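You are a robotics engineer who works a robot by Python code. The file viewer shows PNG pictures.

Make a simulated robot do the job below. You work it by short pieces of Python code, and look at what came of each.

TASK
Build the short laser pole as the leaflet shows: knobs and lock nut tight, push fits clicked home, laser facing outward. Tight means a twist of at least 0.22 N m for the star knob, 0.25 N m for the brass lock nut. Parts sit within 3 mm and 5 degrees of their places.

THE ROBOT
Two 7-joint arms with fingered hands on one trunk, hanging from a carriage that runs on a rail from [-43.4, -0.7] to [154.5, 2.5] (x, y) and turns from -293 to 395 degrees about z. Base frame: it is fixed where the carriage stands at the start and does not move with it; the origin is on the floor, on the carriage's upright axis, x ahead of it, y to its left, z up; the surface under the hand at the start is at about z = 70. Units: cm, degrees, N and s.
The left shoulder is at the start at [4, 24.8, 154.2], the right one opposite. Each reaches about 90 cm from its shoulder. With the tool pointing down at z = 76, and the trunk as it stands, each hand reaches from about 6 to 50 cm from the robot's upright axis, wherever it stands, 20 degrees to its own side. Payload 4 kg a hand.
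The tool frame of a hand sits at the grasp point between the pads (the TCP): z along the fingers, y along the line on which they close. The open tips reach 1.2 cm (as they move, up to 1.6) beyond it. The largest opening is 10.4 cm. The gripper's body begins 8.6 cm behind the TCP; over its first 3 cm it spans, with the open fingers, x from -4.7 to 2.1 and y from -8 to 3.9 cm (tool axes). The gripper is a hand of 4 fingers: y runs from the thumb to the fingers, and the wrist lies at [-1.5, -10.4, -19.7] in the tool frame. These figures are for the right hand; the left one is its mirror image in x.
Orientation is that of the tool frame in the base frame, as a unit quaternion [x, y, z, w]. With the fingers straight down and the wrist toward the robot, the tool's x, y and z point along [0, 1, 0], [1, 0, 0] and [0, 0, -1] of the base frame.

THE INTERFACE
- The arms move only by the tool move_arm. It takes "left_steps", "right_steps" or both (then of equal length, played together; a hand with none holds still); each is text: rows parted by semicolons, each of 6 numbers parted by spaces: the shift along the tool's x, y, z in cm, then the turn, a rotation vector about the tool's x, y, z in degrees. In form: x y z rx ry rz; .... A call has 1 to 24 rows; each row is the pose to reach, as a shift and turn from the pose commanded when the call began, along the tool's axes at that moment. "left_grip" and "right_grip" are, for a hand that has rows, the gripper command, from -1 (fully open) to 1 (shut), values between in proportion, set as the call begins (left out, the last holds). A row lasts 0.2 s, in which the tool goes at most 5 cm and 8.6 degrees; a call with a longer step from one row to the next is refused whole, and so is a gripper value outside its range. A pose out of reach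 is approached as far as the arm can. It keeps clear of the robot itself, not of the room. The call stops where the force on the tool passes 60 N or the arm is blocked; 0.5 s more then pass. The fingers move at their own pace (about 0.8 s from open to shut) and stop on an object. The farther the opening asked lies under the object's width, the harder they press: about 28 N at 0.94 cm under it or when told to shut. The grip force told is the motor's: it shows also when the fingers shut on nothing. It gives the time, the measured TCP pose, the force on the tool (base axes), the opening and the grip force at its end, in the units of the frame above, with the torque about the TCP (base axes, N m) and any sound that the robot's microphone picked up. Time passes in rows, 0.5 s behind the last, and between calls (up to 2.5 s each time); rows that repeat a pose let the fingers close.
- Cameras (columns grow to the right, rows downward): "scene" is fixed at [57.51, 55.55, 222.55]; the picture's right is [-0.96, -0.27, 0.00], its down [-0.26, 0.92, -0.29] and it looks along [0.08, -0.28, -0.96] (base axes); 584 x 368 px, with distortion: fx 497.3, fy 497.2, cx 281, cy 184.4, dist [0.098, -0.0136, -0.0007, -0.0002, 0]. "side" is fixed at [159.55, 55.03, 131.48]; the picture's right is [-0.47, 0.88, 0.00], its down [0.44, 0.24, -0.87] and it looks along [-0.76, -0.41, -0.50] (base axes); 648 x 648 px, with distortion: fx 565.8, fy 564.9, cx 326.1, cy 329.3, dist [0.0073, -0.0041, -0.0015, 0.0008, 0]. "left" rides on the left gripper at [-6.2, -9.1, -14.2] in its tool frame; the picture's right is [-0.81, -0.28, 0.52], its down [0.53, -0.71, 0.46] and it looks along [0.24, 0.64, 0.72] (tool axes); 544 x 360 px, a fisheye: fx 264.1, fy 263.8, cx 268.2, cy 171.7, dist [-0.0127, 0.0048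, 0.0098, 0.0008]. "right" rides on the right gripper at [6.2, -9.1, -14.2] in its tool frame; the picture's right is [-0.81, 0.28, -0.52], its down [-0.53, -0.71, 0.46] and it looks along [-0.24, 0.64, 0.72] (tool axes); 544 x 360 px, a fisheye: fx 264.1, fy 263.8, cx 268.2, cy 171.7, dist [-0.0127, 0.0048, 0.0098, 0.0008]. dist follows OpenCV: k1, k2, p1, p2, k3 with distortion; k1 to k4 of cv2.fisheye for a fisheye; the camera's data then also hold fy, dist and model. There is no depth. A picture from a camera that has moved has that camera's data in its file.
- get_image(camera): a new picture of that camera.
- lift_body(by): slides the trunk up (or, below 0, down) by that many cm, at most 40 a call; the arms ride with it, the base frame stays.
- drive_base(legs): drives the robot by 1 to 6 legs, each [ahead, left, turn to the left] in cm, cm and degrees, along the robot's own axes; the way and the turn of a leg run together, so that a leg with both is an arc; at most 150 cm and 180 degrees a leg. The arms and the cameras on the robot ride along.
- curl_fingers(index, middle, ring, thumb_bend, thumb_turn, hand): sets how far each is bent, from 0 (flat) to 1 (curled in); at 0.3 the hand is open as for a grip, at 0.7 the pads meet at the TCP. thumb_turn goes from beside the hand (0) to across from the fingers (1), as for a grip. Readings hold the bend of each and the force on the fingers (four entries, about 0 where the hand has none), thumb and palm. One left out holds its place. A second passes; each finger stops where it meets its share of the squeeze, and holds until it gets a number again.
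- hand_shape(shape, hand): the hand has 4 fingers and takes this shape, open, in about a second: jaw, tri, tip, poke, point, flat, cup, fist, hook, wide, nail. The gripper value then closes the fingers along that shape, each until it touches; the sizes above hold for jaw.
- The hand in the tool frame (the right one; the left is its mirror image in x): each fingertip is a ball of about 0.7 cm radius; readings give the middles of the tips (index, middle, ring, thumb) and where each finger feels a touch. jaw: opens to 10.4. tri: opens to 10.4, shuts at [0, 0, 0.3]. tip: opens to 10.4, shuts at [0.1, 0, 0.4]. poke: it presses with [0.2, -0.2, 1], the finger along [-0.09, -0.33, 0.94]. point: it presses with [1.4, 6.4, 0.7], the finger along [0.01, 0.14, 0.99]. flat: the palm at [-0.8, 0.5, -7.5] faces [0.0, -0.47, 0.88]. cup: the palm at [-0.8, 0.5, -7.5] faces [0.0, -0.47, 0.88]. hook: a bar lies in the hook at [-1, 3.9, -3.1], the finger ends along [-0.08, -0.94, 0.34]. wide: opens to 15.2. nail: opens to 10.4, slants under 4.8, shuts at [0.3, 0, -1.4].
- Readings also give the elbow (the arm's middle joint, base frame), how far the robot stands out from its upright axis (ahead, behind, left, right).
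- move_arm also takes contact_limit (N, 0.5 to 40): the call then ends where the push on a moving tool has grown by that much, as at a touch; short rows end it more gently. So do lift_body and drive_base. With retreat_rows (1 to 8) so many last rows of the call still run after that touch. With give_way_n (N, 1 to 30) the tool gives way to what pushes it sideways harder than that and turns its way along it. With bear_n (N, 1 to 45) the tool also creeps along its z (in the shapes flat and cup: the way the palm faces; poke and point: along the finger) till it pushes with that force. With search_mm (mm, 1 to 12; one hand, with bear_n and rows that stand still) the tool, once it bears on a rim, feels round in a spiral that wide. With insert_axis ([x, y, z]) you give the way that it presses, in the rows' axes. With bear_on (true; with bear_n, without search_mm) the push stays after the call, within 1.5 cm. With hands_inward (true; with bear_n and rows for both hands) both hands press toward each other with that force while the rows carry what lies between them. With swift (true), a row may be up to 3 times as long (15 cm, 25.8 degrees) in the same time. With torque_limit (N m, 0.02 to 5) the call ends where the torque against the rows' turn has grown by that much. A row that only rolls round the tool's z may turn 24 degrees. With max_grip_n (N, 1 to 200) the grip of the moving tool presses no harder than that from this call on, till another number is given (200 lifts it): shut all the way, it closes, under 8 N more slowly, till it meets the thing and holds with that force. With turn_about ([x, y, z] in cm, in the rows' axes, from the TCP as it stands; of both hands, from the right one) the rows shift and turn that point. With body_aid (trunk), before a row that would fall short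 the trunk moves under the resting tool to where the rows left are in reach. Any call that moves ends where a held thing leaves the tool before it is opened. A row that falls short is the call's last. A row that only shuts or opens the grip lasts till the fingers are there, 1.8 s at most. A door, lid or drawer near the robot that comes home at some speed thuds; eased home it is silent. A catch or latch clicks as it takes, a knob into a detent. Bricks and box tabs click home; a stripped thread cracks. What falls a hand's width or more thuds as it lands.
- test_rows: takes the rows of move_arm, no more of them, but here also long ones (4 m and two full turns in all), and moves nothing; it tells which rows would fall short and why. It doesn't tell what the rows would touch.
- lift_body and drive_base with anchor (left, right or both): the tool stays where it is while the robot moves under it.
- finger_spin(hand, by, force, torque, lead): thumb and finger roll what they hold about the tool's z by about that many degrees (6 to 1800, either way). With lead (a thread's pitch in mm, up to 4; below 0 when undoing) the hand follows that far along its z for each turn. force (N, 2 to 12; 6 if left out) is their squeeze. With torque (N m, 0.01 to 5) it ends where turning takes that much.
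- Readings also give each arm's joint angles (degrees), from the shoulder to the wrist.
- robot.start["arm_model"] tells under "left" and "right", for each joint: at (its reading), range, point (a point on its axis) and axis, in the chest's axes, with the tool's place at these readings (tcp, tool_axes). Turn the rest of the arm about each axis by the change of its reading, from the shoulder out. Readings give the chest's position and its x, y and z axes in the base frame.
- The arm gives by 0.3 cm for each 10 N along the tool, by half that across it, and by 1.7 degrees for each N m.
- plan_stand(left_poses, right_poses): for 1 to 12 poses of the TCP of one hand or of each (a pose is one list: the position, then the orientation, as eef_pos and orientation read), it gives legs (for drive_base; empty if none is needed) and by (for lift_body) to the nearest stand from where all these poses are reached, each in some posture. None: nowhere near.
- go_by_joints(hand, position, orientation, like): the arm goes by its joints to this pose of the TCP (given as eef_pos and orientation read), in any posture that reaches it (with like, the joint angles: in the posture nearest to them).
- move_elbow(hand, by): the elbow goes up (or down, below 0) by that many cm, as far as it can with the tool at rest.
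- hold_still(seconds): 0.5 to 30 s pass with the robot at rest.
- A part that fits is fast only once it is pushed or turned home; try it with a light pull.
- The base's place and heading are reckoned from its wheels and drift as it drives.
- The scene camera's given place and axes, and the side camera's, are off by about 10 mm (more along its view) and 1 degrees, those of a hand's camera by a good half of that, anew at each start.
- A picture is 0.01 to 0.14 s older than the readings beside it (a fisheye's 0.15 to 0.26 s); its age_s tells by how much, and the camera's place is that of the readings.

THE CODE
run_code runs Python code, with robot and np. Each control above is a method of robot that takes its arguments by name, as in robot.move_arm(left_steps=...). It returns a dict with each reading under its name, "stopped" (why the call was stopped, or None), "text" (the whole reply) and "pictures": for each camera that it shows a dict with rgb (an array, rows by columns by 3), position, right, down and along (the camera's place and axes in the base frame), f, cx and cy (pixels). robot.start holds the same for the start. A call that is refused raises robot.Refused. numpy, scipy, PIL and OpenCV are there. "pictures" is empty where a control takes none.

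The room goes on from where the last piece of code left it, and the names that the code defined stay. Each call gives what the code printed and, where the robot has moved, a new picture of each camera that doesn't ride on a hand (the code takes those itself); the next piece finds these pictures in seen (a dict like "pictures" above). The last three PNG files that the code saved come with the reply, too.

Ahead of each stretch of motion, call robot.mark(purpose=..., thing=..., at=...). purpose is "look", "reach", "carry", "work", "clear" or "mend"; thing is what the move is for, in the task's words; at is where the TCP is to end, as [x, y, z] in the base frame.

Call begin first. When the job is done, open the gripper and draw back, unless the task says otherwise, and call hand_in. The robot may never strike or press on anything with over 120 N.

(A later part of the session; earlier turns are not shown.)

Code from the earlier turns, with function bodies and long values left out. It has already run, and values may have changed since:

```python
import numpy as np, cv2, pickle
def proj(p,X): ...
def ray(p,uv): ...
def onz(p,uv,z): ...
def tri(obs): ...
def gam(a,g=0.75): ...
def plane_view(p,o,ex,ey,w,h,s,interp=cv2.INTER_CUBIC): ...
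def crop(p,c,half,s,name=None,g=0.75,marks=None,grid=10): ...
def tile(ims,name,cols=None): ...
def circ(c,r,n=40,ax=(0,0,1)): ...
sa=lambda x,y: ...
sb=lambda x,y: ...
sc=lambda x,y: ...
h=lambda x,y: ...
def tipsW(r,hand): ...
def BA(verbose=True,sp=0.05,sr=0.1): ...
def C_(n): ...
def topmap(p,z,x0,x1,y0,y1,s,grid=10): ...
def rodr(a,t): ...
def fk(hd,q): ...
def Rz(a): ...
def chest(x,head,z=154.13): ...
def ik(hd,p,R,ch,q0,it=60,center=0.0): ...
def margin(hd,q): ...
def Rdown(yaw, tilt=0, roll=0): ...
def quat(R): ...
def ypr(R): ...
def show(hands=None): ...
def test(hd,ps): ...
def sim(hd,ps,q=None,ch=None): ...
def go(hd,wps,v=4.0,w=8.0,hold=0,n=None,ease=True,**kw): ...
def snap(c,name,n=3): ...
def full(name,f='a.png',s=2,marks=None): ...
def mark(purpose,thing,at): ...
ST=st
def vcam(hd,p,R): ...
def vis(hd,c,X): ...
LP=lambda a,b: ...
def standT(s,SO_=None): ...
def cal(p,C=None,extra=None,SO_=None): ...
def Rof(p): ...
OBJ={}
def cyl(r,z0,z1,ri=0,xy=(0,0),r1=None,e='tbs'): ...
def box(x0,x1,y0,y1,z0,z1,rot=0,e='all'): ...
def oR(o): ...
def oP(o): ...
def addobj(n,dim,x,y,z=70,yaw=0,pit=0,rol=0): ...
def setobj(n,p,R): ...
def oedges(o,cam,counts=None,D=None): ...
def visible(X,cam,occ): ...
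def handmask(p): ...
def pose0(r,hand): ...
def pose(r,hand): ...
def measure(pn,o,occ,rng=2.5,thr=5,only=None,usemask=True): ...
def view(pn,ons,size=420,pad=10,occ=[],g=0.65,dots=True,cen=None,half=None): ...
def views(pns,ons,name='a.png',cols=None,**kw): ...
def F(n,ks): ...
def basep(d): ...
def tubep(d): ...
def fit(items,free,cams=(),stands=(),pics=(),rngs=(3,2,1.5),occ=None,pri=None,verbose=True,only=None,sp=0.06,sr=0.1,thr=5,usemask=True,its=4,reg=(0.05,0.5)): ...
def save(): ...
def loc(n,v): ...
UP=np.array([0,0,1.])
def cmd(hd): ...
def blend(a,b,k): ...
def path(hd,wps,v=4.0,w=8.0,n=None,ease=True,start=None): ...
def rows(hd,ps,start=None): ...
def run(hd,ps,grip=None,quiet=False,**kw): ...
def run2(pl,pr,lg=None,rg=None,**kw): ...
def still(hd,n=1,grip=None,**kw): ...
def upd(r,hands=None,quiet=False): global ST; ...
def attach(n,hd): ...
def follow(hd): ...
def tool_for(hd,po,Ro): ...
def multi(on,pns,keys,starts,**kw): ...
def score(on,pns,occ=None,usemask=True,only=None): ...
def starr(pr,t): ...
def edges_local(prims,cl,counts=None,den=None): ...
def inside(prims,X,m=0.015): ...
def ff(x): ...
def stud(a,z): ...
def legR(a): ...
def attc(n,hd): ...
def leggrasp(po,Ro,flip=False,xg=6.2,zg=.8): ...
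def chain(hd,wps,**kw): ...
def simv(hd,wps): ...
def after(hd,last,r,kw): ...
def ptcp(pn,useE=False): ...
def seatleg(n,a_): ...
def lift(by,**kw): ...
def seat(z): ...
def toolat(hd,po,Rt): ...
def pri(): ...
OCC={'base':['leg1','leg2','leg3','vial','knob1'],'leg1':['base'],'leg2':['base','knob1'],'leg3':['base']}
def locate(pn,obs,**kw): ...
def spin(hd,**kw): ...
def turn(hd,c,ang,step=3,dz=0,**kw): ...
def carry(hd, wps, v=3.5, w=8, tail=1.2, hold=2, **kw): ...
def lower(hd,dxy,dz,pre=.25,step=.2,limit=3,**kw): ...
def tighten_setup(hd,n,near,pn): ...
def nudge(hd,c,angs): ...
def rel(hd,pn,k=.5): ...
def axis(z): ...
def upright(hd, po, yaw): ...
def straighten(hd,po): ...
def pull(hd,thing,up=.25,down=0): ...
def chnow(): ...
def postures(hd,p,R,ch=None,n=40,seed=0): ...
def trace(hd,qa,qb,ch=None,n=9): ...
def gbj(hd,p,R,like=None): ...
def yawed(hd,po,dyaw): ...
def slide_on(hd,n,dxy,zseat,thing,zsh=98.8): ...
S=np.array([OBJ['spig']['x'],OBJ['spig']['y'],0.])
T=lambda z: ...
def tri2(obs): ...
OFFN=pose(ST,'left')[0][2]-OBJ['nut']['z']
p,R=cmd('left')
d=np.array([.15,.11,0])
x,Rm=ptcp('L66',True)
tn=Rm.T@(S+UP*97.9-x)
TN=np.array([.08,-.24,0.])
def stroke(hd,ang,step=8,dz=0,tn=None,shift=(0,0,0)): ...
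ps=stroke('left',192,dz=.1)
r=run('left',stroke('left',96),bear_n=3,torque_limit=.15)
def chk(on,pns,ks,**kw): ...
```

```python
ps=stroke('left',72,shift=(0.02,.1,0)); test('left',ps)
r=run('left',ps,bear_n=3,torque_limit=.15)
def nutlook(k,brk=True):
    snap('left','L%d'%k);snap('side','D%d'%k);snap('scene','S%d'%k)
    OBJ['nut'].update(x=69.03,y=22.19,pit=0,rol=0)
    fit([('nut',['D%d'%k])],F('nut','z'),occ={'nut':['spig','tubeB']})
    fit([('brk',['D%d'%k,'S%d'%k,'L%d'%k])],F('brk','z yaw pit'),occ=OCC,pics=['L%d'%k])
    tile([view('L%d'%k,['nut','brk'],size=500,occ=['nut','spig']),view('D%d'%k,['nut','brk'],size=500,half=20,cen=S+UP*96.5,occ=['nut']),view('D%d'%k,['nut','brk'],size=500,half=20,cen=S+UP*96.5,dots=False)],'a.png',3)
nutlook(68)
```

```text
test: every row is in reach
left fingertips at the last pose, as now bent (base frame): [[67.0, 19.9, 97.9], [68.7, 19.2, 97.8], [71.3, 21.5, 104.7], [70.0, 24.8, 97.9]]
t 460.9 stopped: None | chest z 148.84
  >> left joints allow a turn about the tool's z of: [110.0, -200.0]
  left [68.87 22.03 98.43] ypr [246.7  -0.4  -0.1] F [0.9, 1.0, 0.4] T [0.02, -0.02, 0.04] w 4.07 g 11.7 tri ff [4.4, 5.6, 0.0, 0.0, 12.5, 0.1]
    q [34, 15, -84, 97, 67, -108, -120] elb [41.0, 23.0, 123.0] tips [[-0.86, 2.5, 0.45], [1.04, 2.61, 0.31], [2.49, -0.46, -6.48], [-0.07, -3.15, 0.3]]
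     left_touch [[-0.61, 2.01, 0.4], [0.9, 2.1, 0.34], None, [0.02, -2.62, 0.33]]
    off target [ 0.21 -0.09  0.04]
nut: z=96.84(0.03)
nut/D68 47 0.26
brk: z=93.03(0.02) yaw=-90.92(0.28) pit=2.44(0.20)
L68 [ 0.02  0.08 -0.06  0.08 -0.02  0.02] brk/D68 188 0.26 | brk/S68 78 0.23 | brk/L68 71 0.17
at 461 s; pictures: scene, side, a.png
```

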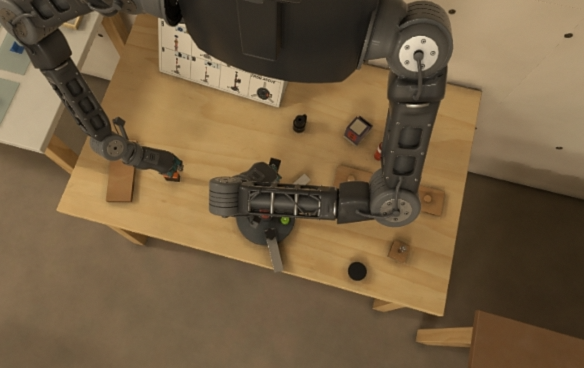

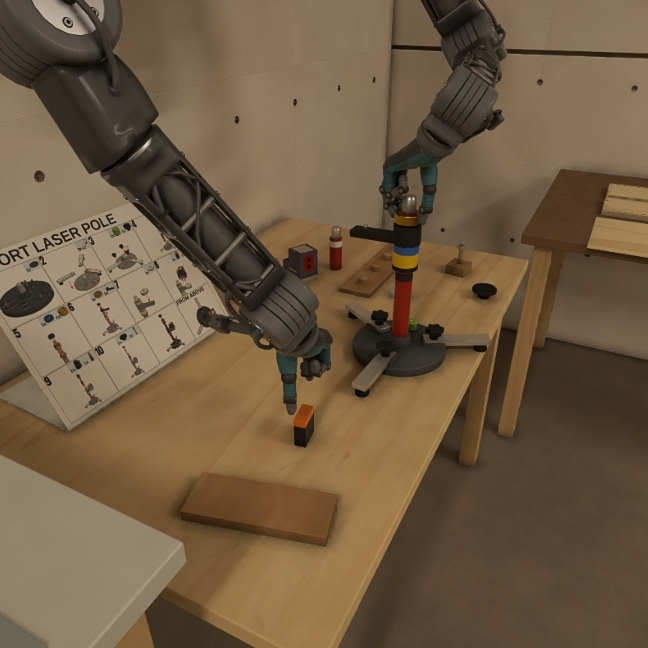

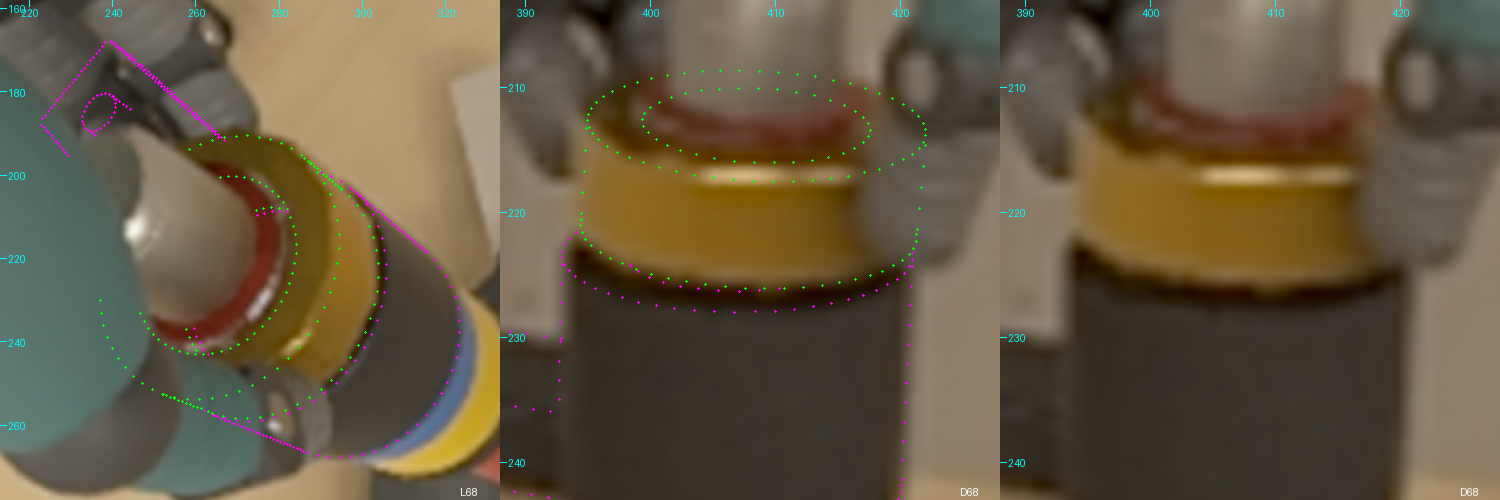

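```python
def npose(yaw,z): R=Rdown(yaw); t=R@TN; return (np.array([S[0]-t[0],S[1]-t[1],z]),R)
def yawnow(hd='left'): y=ypr(cmd(hd)[1])[0]; return (y+150)%360-150
def rewind(y1,z,step=12):
    y0=yawnow(); z0=cmd('left')[0][2]; n=int(np.ceil(abs(y1-y0)/step))+1
    u=np.linspace(0,1,n+1)[1:]; u=.6*u+.4*(3*u**2-2*u**3)
    return [cmd('left')]*1+[npose(y0+(y1-y0)*k,z0+(z-z0)*k) for k in u]+[npose(y1,z)]
def fwd(y1,dz,step=8):
    y0=yawnow(); z0=cmd('left')[0][2]; n=int(np.ceil(abs(y1-y0)/step))
    return [npose(y0+(y1-y0)*k,z0-dz*k) for k in np.linspace(0,1,n+1)[1:]]
ps=rewind(55,98.2); test('left',ps)
r=run('left',ps,grip=-.2,swift=True)
r=still('left',2,grip=1,max_grip_n=14)
if abs(np.array(r['left_ft_force'])).max()<4:
    r=run('left',fwd(-110,.14),torque_limit=.12)
nutlook(69)
```

```text
test: every row is in reach
left fingertips at the last pose, as now bent (base frame): [[71.2, 23.9, 97.5], [69.8, 25.0, 97.5], [66.8, 23.3, 104.4], [67.4, 19.8, 97.6]]
t 465.6 stopped: None | chest z 148.85
  >> left joints allow a turn about the tool's z of: [280.0, -40.0]
  left [69.04 22.27 97.86] ypr [55.1  0.  -0.1] F [0.5, -0.6, -0.7] T [0.01, -0.04, 0.01] w 6.2 g 0.0 tri ff [0.0, 0.0, 0.0, 0.0, 0.1, 0.0]
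    q [-34, 20, -40, 126, -14, -52, 9] elb [38.0, -11.0, 121.0] tips [[-0.97, 3.82, 0.36], [0.83, 3.82, 0.39], [2.51, -0.72, -5.58], [0.0, -3.98, 0.34]]
    off target [-0.19 -0.07 -0.34]
t 467.7 stopped: None | chest z 148.84
  >> left joints allow a turn about the tool's z of: [280.0, -40.0]
  left [69.05 22.29 97.85] ypr [55.1  0.   0. ] F [-1.4, -0.9, 1.1] T [-0.01, -0.01, 0.01] w 4.11 g 14.0 tri ff [6.2, 6.4, 0.0, 0.0, 13.7, 0.0]
    q [-33, 20, -40, 126, -14, -52, 9] elb [38.0, -11.0, 121.0] tips [[-0.9, 2.69, 0.41], [0.84, 2.56, 0.4], [2.44, -0.71, -6.23], [0.01, -2.95, 0.38]]
     left_mean force [-0.15, -0.07, 0.14]
     left_touch [[-0.81, 2.27, 0.4], [0.73, 2.2, 0.41], None, [-0.08, -2.6, 0.28]]
    off target [-0.11 -0.02 -0.21]
t 472.4 stopped: None | chest z 148.86
  >> left joints allow a turn about the tool's z of: [120.0, -210.0]
  left [68.99 21.93 97.78] ypr [249.9   0.2  -0.2] F [1.9, 2.0, 0.7] T [0.0, -0.01, 0.02] w 3.97 g 13.9 tri ff [6.0, 6.4, 0.0, 0.0, 14.1, 0.0]
    q [37, 16, -87, 97, 70, -103, -118] elb [40.0, 23.0, 123.0] tips [[-0.86, 2.58, 0.43], [0.84, 2.56, 0.4], [2.5, -0.37, -6.58], [-0.02, -3.09, 0.29]]
     left_touch [[-0.8, 2.17, 0.45], [0.67, 2.11, 0.36], None, [0.03, -2.53, 0.32]]
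    off target [ 0.12 -0.06 -0.06]
nut: z=96.76(0.03)
nut/D69 40 0.23
brk: z=92.98(0.02) yaw=-90.97(0.27) pit=2.01(0.21)
L69 [ 0.04 -0.09  0.02 -0.11 -0.04  0.01] brk/D69 178 0.21 | brk/S69 63 0.42 | brk/L69 72 0.41
at 472 s; pictures: scene, side, a.png
```

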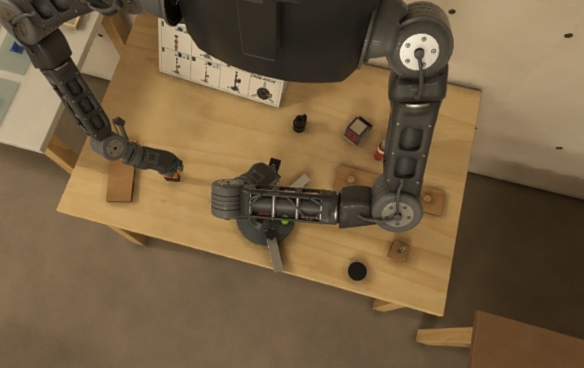

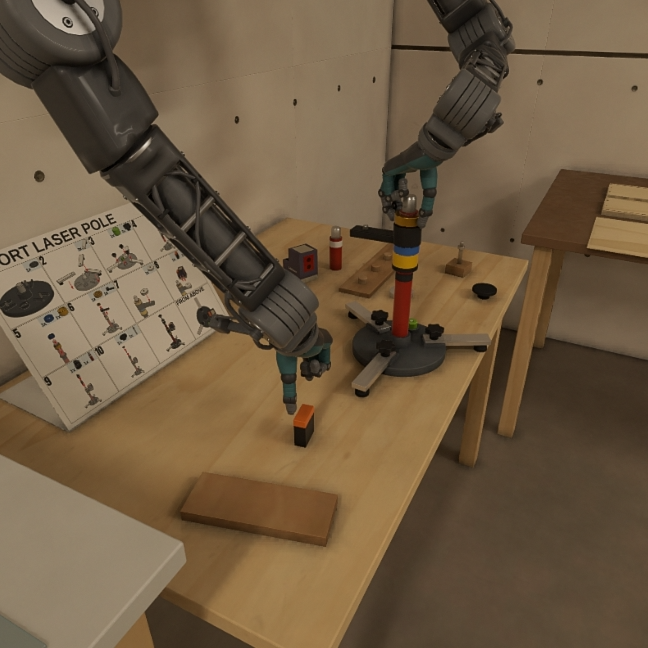

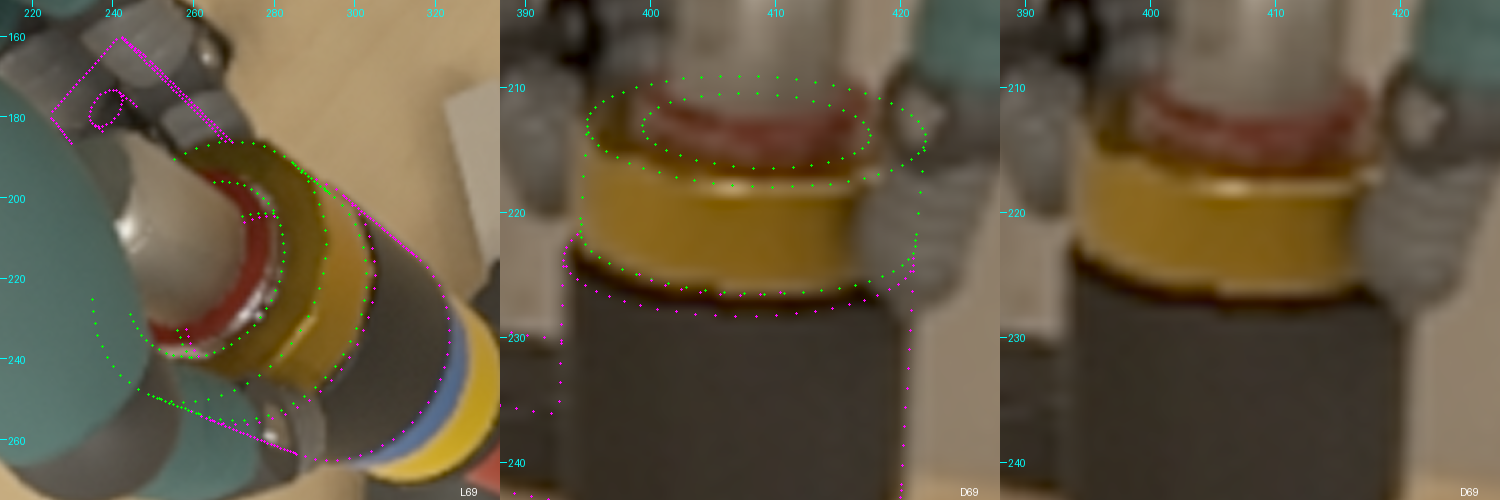

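```python
def cycle(z=98.3,y0=55,y1=-110,tl=.12,gn=14,dz=.1):
    r=run('left',rewind(y0,z),grip=-.2,swift=True)
    r=still('left',1,grip=1,max_grip_n=gn)
    if abs(np.array(r['left_ft_force'])).max()<4:
        r=run('left',fwd(y1,dz),torque_limit=tl)
    return r
r=cycle()
nutlook(70)
```

```text
t 477.2 stopped: None | chest z 148.82
  >> left joints allow a turn about the tool's z of: [280.0, -50.0]
  left [69.31 22.4  98.27] ypr [55.1 -0.1 -0. ] F [-0.2, -0.2, 0.6] T [0.01, -0.01, 0.01] w 6.11 g 0.0 tri ff [0.0, 0.0, 0.1, 0.0, 0.0, 0.0]
    q [-30, 23, -44, 127, -14, -54, 14] elb [36.0, -9.0, 121.0] tips [[-0.94, 3.76, 0.44], [0.85, 3.79, 0.39], [2.47, -0.63, -5.45], [-0.01, -3.98, 0.26]]
    off target [ 0.08  0.06 -0.03]
t 478.8 stopped: None | chest z 148.82
  >> left joints allow a turn about the tool's z of: [280.0, -50.0]
  left [69.3  22.36 98.25] ypr [55.1 -0.1 -0. ] F [0.3, 0.2, 0.8] T [0.02, 0.0, 0.05] w 4.12 g 13.6 tri ff [4.8, 5.4, 0.0, 0.0, 10.3, 0.1]
    q [-30, 23, -44, 127, -14, -54, 14] elb [36.0, -9.0, 121.0] tips [[-0.89, 2.41, 0.41], [0.84, 2.53, 0.38], [2.49, -0.71, -5.72], [-0.05, -3.26, 0.34]]
     left_mean force [0.33, 0.33, 0.06]
     left_touch [[-0.74, 2.07, 0.42], [0.78, 2.08, 0.47], None, [0.16, -2.75, 0.28]]
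    off target [ 0.04 -0.   -0.04]
t 483.4 stopped: None | chest z 148.82
  >> left joints allow a turn about the tool's z of: [120.0, -220.0]
  left [68.77 21.86 98.25] ypr [250.1   0.   -0.2] F [1.0, -2.5, 0.2] T [-0.06, 0.02, 0.0] w 3.87 g 13.8 tri ff [6.9, 8.3, 0.0, 0.0, 13.0, 0.1]
    q [39, 17, -88, 98, 72, -102, -117] elb [40.0, 24.0, 124.0] tips [[-0.88, 2.35, 0.4], [0.74, 2.41, 0.38], [2.54, -0.36, -6.51], [0.13, -3.26, 0.26]]
     left_touch [[-0.67, 1.88, 0.32], [0.82, 2.01, 0.38], None, [0.19, -2.81, 0.27]]
    off target [-0.1  -0.13  0.08]
nut: z=96.63(0.03)
nut/D70 51 0.29
brk: z=92.99(0.02) yaw=-91.05(0.28) pit=1.93(0.21)
L70 [-0.09 -0.01 -0.02 -0.01  0.08 -0.05] brk/D70 180 0.22 | brk/S70 61 0.41 | brk/L70 72 0.19
at 483 s; pictures: scene, side, a.png
```

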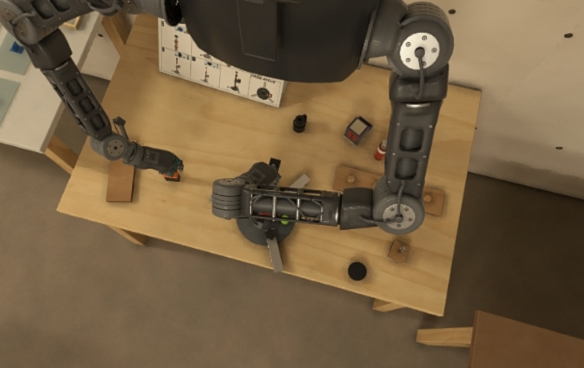

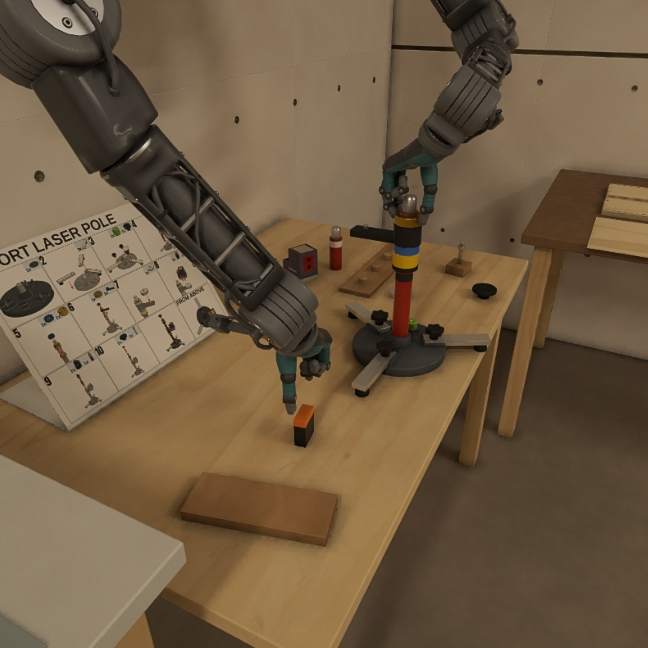

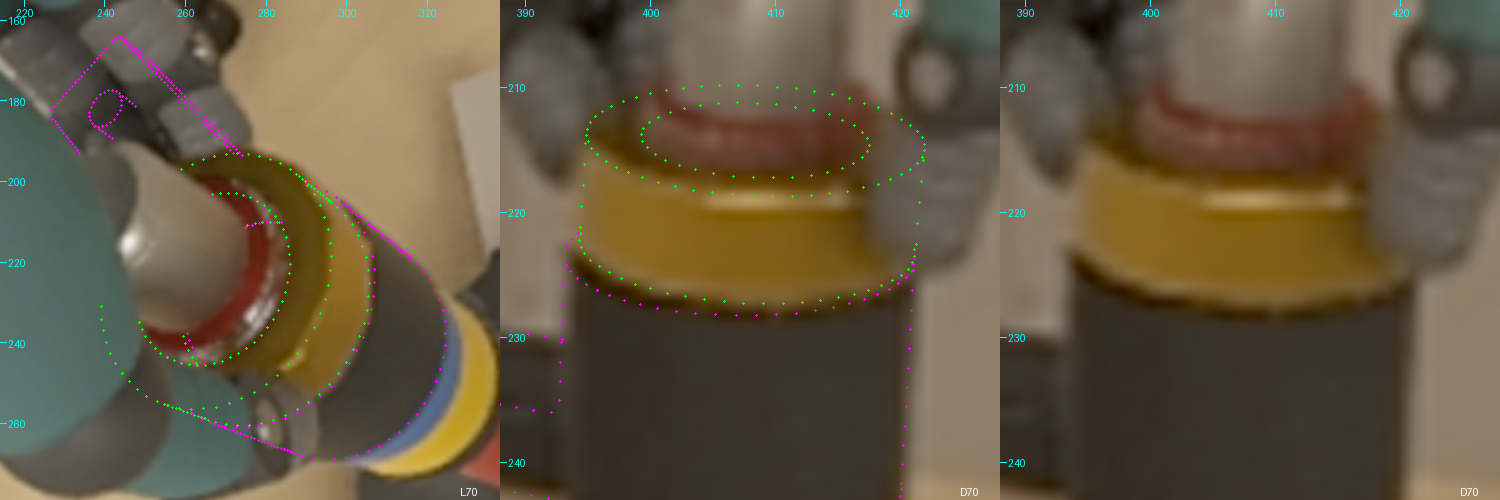

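```python
r=cycle(z=98.05,gn=18,tl=.10)
nutlook(71)
```

```text
t 487.9 stopped: None | chest z 148.82
  >> left joints allow a turn about the tool's z of: [280.0, -50.0]
  left [69.14 22.45 98.13] ypr [55.1 -0.   0.1] F [-0.1, 0.2, -0.3] T [0.0, 0.0, 0.0] w 6.35 g 0.0 tri ff [0.1, 0.1, 0.0, 0.1, 0.0, 0.1]
    q [-28, 25, -45, 126, -14, -54, 17] elb [35.0, -9.0, 121.0] tips [[-0.94, 3.91, 0.37], [0.86, 3.88, 0.37], [2.53, -0.71, -5.49], [0.02, -3.93, 0.39]]
    off target [-0.09  0.11  0.08]
t 489.5 stopped: None | chest z 148.82
  >> left joints allow a turn about the tool's z of: [280.0, -50.0]
  left [69.18 22.49 98.13] ypr [55.1  0.1  0. ] F [0.8, 2.0, 0.0] T [-0.01, 0.0, -0.07] w 4.02 g 17.9 tri ff [6.6, 6.5, 0.0, 0.0, 11.5, 0.0]
    q [-28, 25, -45, 126, -14, -54, 16] elb [35.0, -9.0, 121.0] tips [[-0.9, 2.45, 0.38], [0.8, 2.4, 0.35], [2.54, -0.67, -5.71], [-0.08, -3.28, 0.3]]
     left_mean force [0.29, 0.48, -0.08]
     left_touch [[-0.72, 1.98, 0.43], [0.72, 1.88, 0.39], None, [-0.1, -2.86, 0.25]]
    off target [-0.02  0.11  0.05]
t 494.1 stopped: None | chest z 148.82
  >> left joints allow a turn about the tool's z of: [120.0, -220.0]
  left [68.97 21.75 98.02] ypr [249.7   0.4  -0.3] F [3.3, -2.9, 0.8] T [0.06, -0.04, 0.02] w 3.66 g 18.1 tri ff [8.8, 9.9, 0.0, 0.0, 17.2, 0.0]
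    q [40, 16, -90, 97, 73, -101, -117] elb [40.0, 25.0, 124.0] tips [[-0.9, 2.45, 0.38], [0.9, 2.27, 0.52], [2.46, -0.42, -6.61], [-0.08, -3.28, 0.3]]
     left_touch [[-0.88, 1.89, 0.42], [0.73, 1.82, 0.39], None, [0.07, -2.82, 0.33]]
    off target [ 0.1  -0.24  0.02]
nut: z=96.47(0.03)
nut/D71 47 0.30
brk: z=92.94(0.02) yaw=-93.30(0.26) pit=0.65(0.19)
L71 [-0.01 -0.    0.    0.01  0.02 -0.01] brk/D71 175 0.17 | brk/S71 64 0.30 | brk/L71 72 0.14
at 494 s; pictures: scene, side, a.png
```

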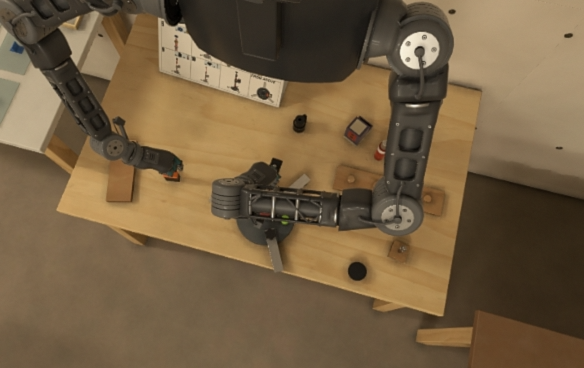

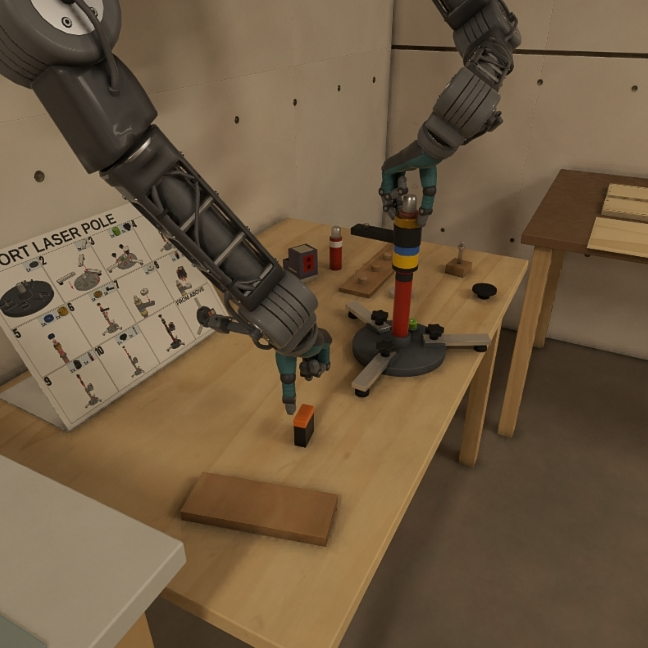

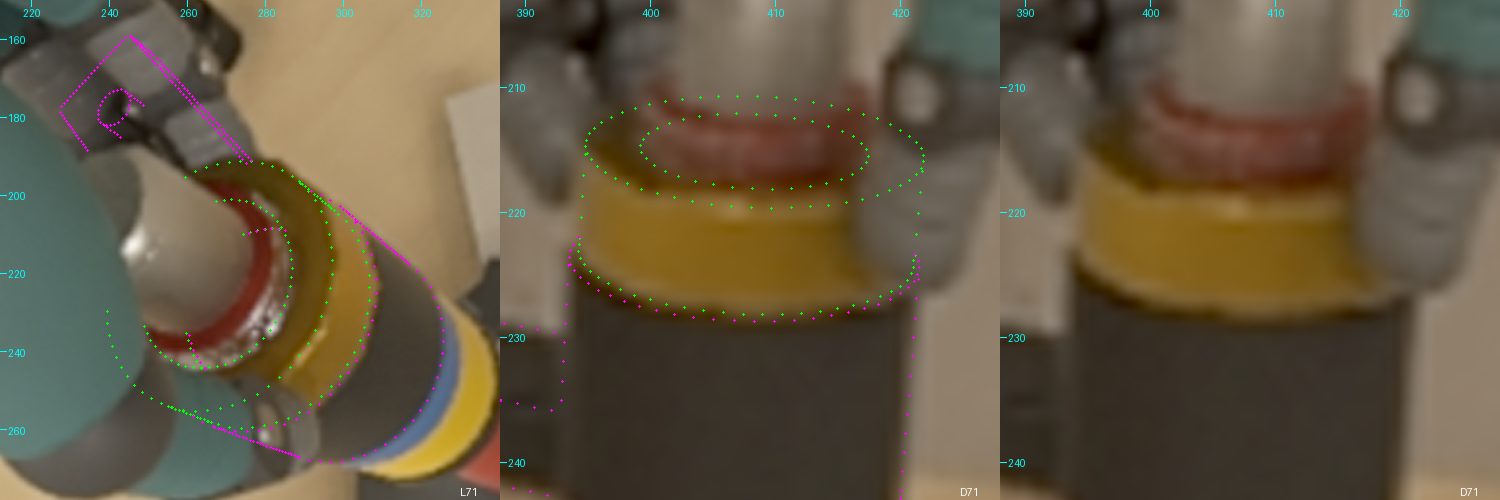

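```python
OBJ['brk'].update(x=69.01,y=22.19)
for yaw,tl in [(177,-40),(177,-30),(177,-20)]:
    RH=Rdown(yaw,tl); gH=loc('brk',(9.6,0,.66))-RH@np.array([0,-.15,.36])
    print(yaw,tl,gH,RH[:,2].round(2),[(o[0].round(0).astype(int).tolist(),round(o[1]),o[2].round(0)) for o in postures('right',gH,RH,n=16)[:3]])
    p,R=cmd('right')
    wr=[(p+UP*7+np.array([-3,-1,0]),R),(np.array([84,11,97.]),Rdown(180,tl*.6)),(gH-RH[:,2]*4+np.array([1,0,.5]),RH),(gH-RH[:,2]*2,RH)]
    pr=path('right',wr,v=4,w=8); print(len(pr)); sim('right',pr); test('right',pr)
```

```text
177 -40 [68.3  12.38 93.77] [ 0.03  0.64 -0.77] [([-17, 32, -80, 111, -59, -43, 12], 33, array([112.,  -1., 121.])), ([-52, 14, -42, 111, 135, 13, 146], 14, array([103., -18., 127.]))]
13
sim err 0.01 margin 12 elbow ymin -12 [-36.  28. -63. 113. -62. -32.  -1.] [110. -10. 124.]
test: every row is in reach
right fingertips at the last pose, as now bent (base frame): [[64.3, 11.3, 95.1], [68.7, 8.4, 99.7], [69.0, 9.1, 101.3], [72.6, 10.8, 95.2]]
177 -30 [68.3  12.43 93.8 ] [ 0.03  0.5  -0.87] [([-14, 34, -78, 115, -40, -42, 3], 29, array([112.,  -0., 121.])), ([-41, 22, -51, 115, 151, 28, 148], 13, array([107., -13., 124.]))]
13
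sim err 0.00 margin 11 elbow ymin -7 [-27.  32. -68. 118. -40. -39.  -8.] [111.  -6. 122.]
test: every row is in reach
right fingertips at the last pose, as now bent (base frame): [[64.3, 11.6, 95.3], [68.7, 9.5, 100.3], [69.1, 10.5, 101.8], [72.6, 11.1, 95.4]]
177 -20 [68.3  12.48 93.83] [ 0.02  0.34 -0.94] [([-11, 34, -77, 118, -22, -44, -3], 26, array([112.,   2., 121.]))]
13
sim err 0.01 margin 10 elbow ymin -3 [-20.  33. -70. 121. -20. -44. -12.] [112.  -2. 121.]
test: every row is in reach
right fingertips at the last pose, as now bent (base frame): [[64.4, 11.9, 95.5], [68.8, 10.7, 100.6], [69.2, 11.9, 102.0], [72.6, 11.4, 95.5]]
at 494 s; pictures: scene, side
```

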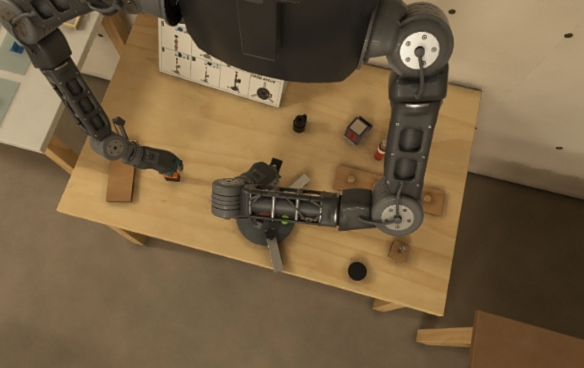

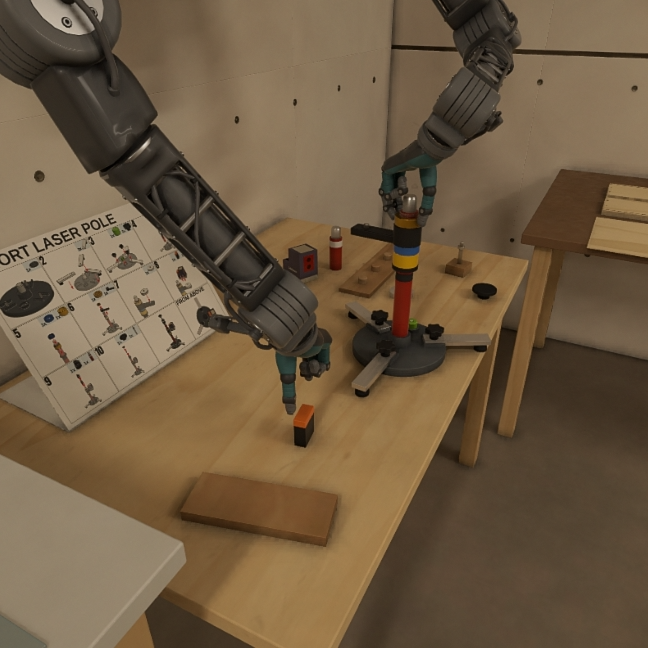

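```python
RH=Rdown(177,-35); gH=loc('brk',(9.6,0,.66))-RH@np.array([0,-.15,.36])
p,R=cmd('right')
wr=[(p+UP*7+np.array([-3,-1,0]),R),(np.array([84,11,97.]),Rdown(180,-21)),(gH-RH[:,2]*4.5+np.array([1,0,.5]),RH),(gH-RH[:,2]*2,RH)]
pl_=rewind(30,97.85,step=7)
pr=path('right',wr,n=len(pl_)-2); print(len(pl_),len(pr))
test('right',pr); test('left',pl_)
mark('reach','bracket',gH)
r=run2(pl_,pr,lg=-.2,rg=0)
snap('left','L72');snap('right','R72');snap('side','D72');snap('scene','S72')
fit([('brk',['D72','S72','L72','R72'])],F('brk','z yaw pit'),occ=OCC,pics=['L72','R72'])
x,Rm=ptcp('R72',True); print('grip point in tool',Rm.T@(loc('brk',(9.6,0,.66))-x))
tile([view('L72',['nut','brk'],size=500,occ=['nut','spig']),view('R72',['nut','brk'],size=500,occ=['nut','spig']),view('D72',['nut','brk'],size=500,half=60)],'a.png',3)
```

```text
23 21
test: every row is in reach
right fingertips at the last pose, as now bent (base frame): [[64.3, 11.4, 95.2], [68.7, 9.0, 100.0], [69.1, 9.8, 101.6], [72.6, 11.0, 95.3]]
test: every row is in reach
left fingertips at the last pose, as now bent (base frame): [[71.9, 22.6, 97.4], [70.9, 24.1, 97.3], [67.7, 24.2, 104.4], [66.5, 20.6, 97.5]]
t 499.6 stopped: None | chest z 148.82
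  >> left joints allow a turn about the tool's z of: [260.0, -80.0] | right joints allow a turn about the tool's z of: [20.0, -80.0]
  left [69.4  22.21 97.79] ypr [29.7  0.1  0.2] F [0.6, 0.2, -0.8] T [-0.02, -0.02, -0.02] w 6.28 g 0.0 tri ff [0.0, 0.1, 0.1, 0.0, 0.0, 0.0]
    q [-12, 36, -54, 125, 11, -52, -1] elb [30.0, -0.0, 121.0] tips [[-0.9, 3.78, 0.44], [0.89, 3.77, 0.4], [2.51, -0.75, -5.57], [0.04, -3.99, 0.35]]
  right [68.36 11.05 95.71] ypr [177.1 -34.9  -0.2] F [0.5, -0.4, 0.1] T [-0.02, 0.02, -0.01] w 5.19 g 0.0 tip ff [0.1, 0.0, 0.1, 0.1, 0.1, 0.1]
    q [-52, 17, -45, 117, -35, -20, -40] elb [105.0, -17.0, 128.0] tips [[0.03, 3.3, 0.4], [-0.88, -0.43, -4.82], [-2.49, -0.78, -5.56], [0.03, -3.32, 0.31]]
brk: z=92.93(0.02) yaw=-93.64(0.10) pit=0.68(0.16)
L72 [ 0.07  0.03 -0.05  0.01 -0.04 -0.02] R72 [ 0.   -0.03 -0.02 -0.02 -0.01  0.02] brk/D72 162 0.16 | brk/S72 88 0.25 | brk/L72 248 0.48 | brk/R72 169 0.27
grip point in tool [ 0.07 -0.21  2.67]
at 500 s; pictures: scene, side, a.png
```

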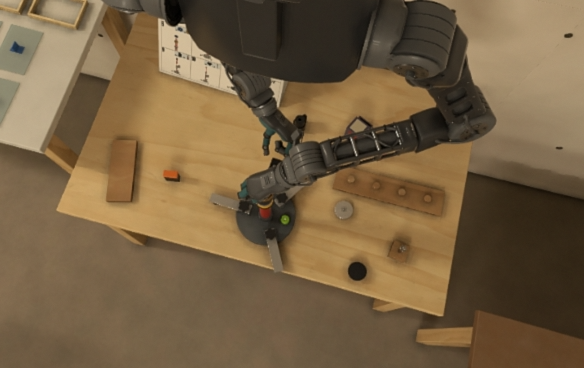

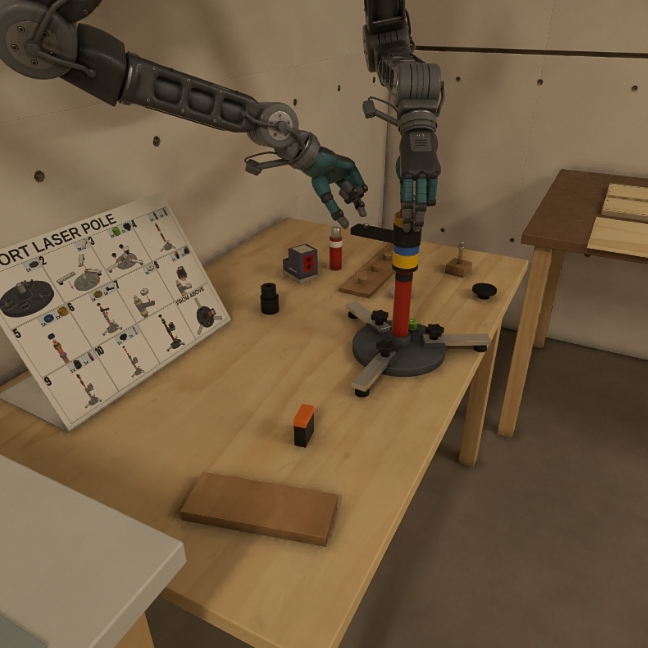

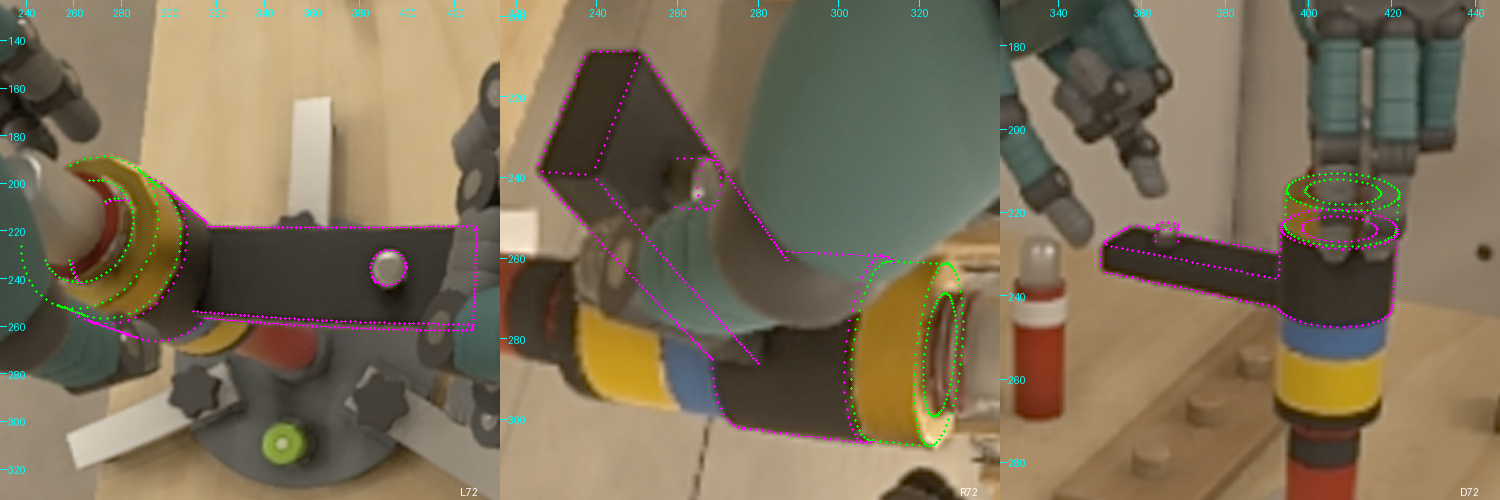

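```python
p,R=cmd('right'); e=Rm.T@(loc('brk',(9.6,0,.66))-x)-np.array([0,-.15,.36]); g=pose(ST,'right')[0]+R@e
r=go('right',[(g,R)],n=5,contact_limit=3)
r=still('right',1,grip=1,max_grip_n=12)
mark('work','bracket',g+np.array([.6,0,0]))
r=nudge('right',S,[-1.2,-2.4,-3.6,-3.6])
snap('left','L73');snap('right','R73');snap('side','D73');snap('scene','S73')
OBJ['brk']['yaw']=-90.5
fit([('brk',['D73','S73','L73','R73'])],F('brk','z yaw pit'),occ=OCC,pics=['L73','R73'])
tile([view('L73',['nut','brk'],size=500,occ=['nut','spig']),view('R73',['nut','brk'],size=500,occ=['nut','spig']),view('D73',['nut','brk'],size=500,half=60)],'a.png',3)
```

```text
t 501.2 stopped: None | chest z 148.82
  >> right joints allow a turn about the tool's z of: [50.0, -70.0]
  right [68.63 12.06 93.9 ] ypr [177.1 -34.9  -0.2] F [-0.3, 0.9, -0.2] T [0.04, -0.02, -0.01] w 5.19 g 0.0 tip ff [0.0, 0.0, 0.0, 0.0, 0.0, 0.0]
    q [-49, 17, -44, 114, -33, -19, -39] elb [105.0, -16.0, 127.0] tips [[0.03, 3.3, 0.4], [-0.88, -0.43, -4.82], [-2.49, -0.78, -5.56], [0.03, -3.32, 0.31]]
    off target [ 0.14 -0.25  0.12]
t 503.1 stopped: None | chest z 148.82
  >> right joints allow a turn about the tool's z of: [50.0, -70.0]
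  right [68.62 12.09 93.93] ypr [177.  -35.1  -0.3] F [0.5, 0.2, 0.6] T [0.0, 0.04, -0.05] w 2.49 g 12.0 tip ff [11.3, 0.0, 0.1, 0.0, 11.4, 0.1]
    q [-49, 17, -44, 114, -33, -19, -39] elb [105.0, -16.0, 127.0] tips [[0.05, 1.76, 0.43], [-0.81, -0.46, -5.35], [-2.51, -0.68, -6.25], [0.12, -2.19, 0.33]]
     right_mean force [-0.05, -0.16, 0.01]
     right_touch [[0.14, 1.37, 0.35], None, None, [0.11, -1.59, 0.31]]
    off target [ 0.08 -0.12  0.1 ]
t 504.2 stopped: None | chest z 148.82
  >> right joints allow a turn about the tool's z of: [50.0, -80.0]
  right [69.22 12.16 93.8 ] ypr [180.4 -35.2  -0.4] F [0.9, 1.9, 0.3] T [-0.01, 0.05, -0.01] w 2.44 g 11.7 tip ff [10.7, 0.0, 0.0, 0.1, 10.8, 0.0]
    q [-46, 22, -46, 115, -29, -20, -40] elb [107.0, -14.0, 125.0] tips [[0.05, 1.76, 0.43], [-0.8, -0.28, -5.92], [-2.53, -0.5, -6.5], [-0.04, -2.24, 0.35]]
     right_touch [[0.12, 1.42, 0.36], None, None, [0.02, -1.58, 0.3]]
    off target [ 0.01  0.01 -0.07]
brk: z=92.96(0.02) yaw=-89.16(0.12) pit=0.86(0.18)
L73 [-0.03  0.09 -0.08  0.08  0.04  0.05] R73 [-0.05  0.02 -0.02 -0.04  0.03  0.04] brk/D73 125 0.25 | brk/S73 72 0.22 | brk/L73 232 0.39 | brk/R73 159 0.46
at 504 s; pictures: scene, side, a.png
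```

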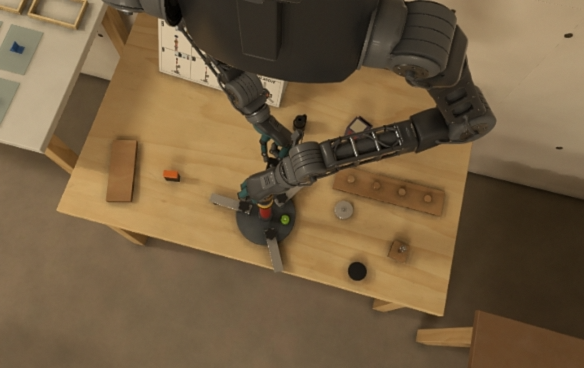

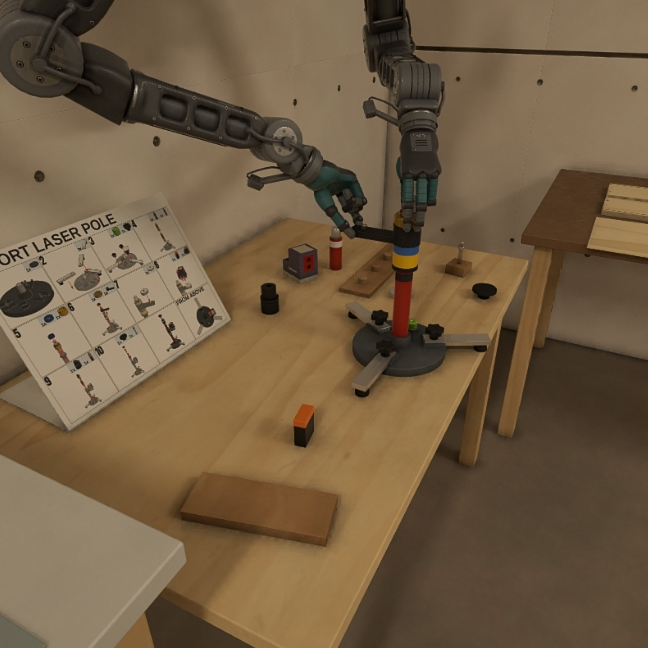

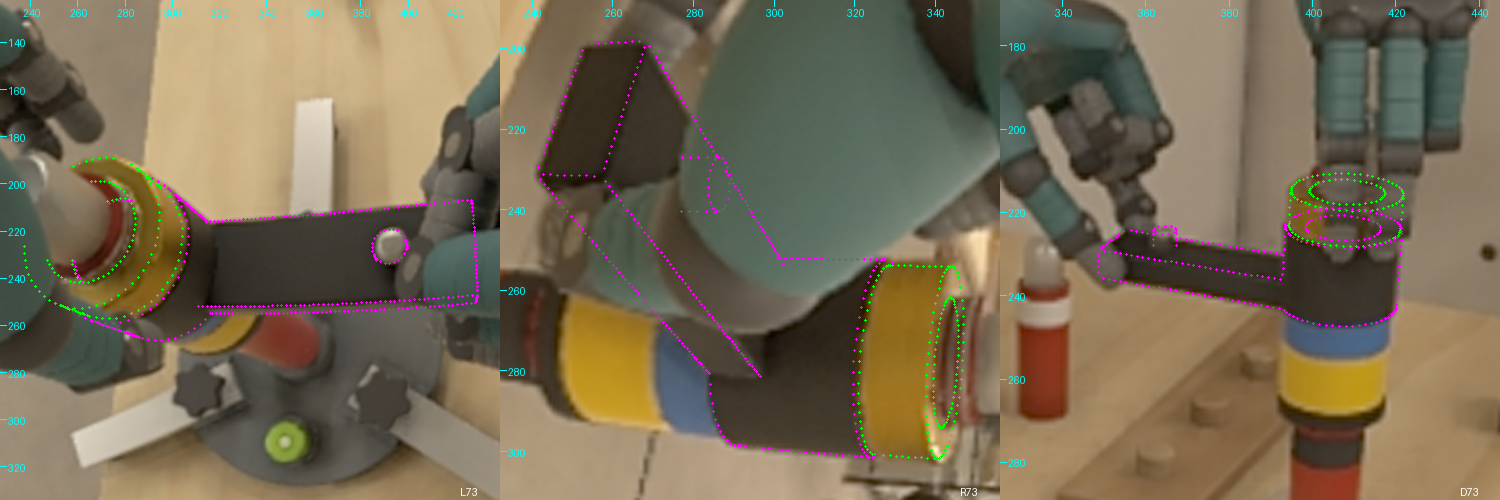

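```python
mark('work','brass lock nut',cmd('left')[0])
r=still('left',2,grip=1,max_grip_n=22)
r=run('left',fwd(-60,.05,step=3.75),torque_limit=.33)
show('right')
nutlook(74)
```

```text
t 506.2 stopped: None | chest z 148.82
  >> left joints allow a turn about the tool's z of: [260.0, -80.0]
  left [69.29 22.36 97.93] ypr [29.7  0.1  0.2] F [0.9, -0.1, -0.2] T [0.01, 0.02, -0.03] w 3.6 g 21.7 tri ff [10.5, 10.1, 0.0, 0.0, 21.4, 0.1]
    q [-12, 36, -54, 125, 11, -52, -1] elb [30.0, -0.0, 121.0] tips [[-0.86, 2.4, 0.43], [1.1, 2.4, 0.43], [2.48, -0.72, -6.18], [-0.09, -3.18, 0.32]]
     left_mean force [0.35, 0.05, 0.07]
     left_touch [[-0.67, 2.03, 0.4], [0.77, 2.06, 0.39], None, [-0.01, -2.82, 0.25]]
    off target [-0.04  0.13  0.1 ]
t 512.4 stopped: stopped in row 24 (left hand): the torque grew by the amount asked; the commanded pose is now the measured one | chest z 148.82
  >> left joints allow a turn about the tool's z of: [170.0, -170.0] | stopped in row 24 (left hand): the torque grew by the amount asked; the commanded pose is now the measured one
  left [69.18 21.95 97.74] ypr [302.    0.3  -0.2] F [0.4, -0.9, 0.5] T [-0.01, -0.02, 0.34] w 3.54 g 21.7 tri ff [10.6, 12.9, 0.0, 0.1, 23.0, 0.0]
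    q [29, 30, -77, 107, 72, -78, -83] elb [33.0, 19.0, 123.0] tips [[-0.86, 2.4, 0.43], [0.89, 2.46, 0.33], [2.54, -0.45, -6.58], [-0.11, -3.17, 0.3]]
     left_touch [[-0.65, 1.97, 0.46], [0.85, 2.0, 0.47], None, [-0.09, -2.74, 0.34]]
    off target [ 0.1   0.01 -0.08]
t 512.4 stopped: stopped in row 24 (left hand): the torque grew by the amount asked; the commanded pose is now the measured one | chest z 148.82
  >> left joints allow a turn about the tool's z of: [170.0, -170.0] | stopped in row 24 (left hand): the torque grew by the amount asked; the commanded pose is now the measured one
  right [69.18 12.21 93.85] ypr [180.5 -35.   -0.5] F [-0.5, 0.6, 2.0] T [0.01, 0.04, 0.06] w 2.44 g 12.1 tip ff [12.0, 0.0, 0.1, 0.0, 10.9, 0.0]
    q [-46, 22, -46, 115, -29, -20, -40] elb [107.0, -14.0, 126.0] tips [[0.05, 1.76, 0.43], [-0.81, -0.18, -5.81], [-2.53, -0.5, -6.5], [0.2, -2.15, 0.29]]
     right_touch [[0.12, 1.44, 0.34], None, None, [0.19, -1.59, 0.34]]
nut: z=96.45(0.03)
nut/D74 61 0.27
brk: z=92.95(0.02) yaw=-88.18(0.16) pit=0.66(0.18)
L74 [-0.03  0.09  0.07  0.03  0.01  0.01] brk/D74 139 0.25 | brk/S74 67 0.30 | brk/L74 246 0.46
at 512 s; pictures: scene, side, a.png
```

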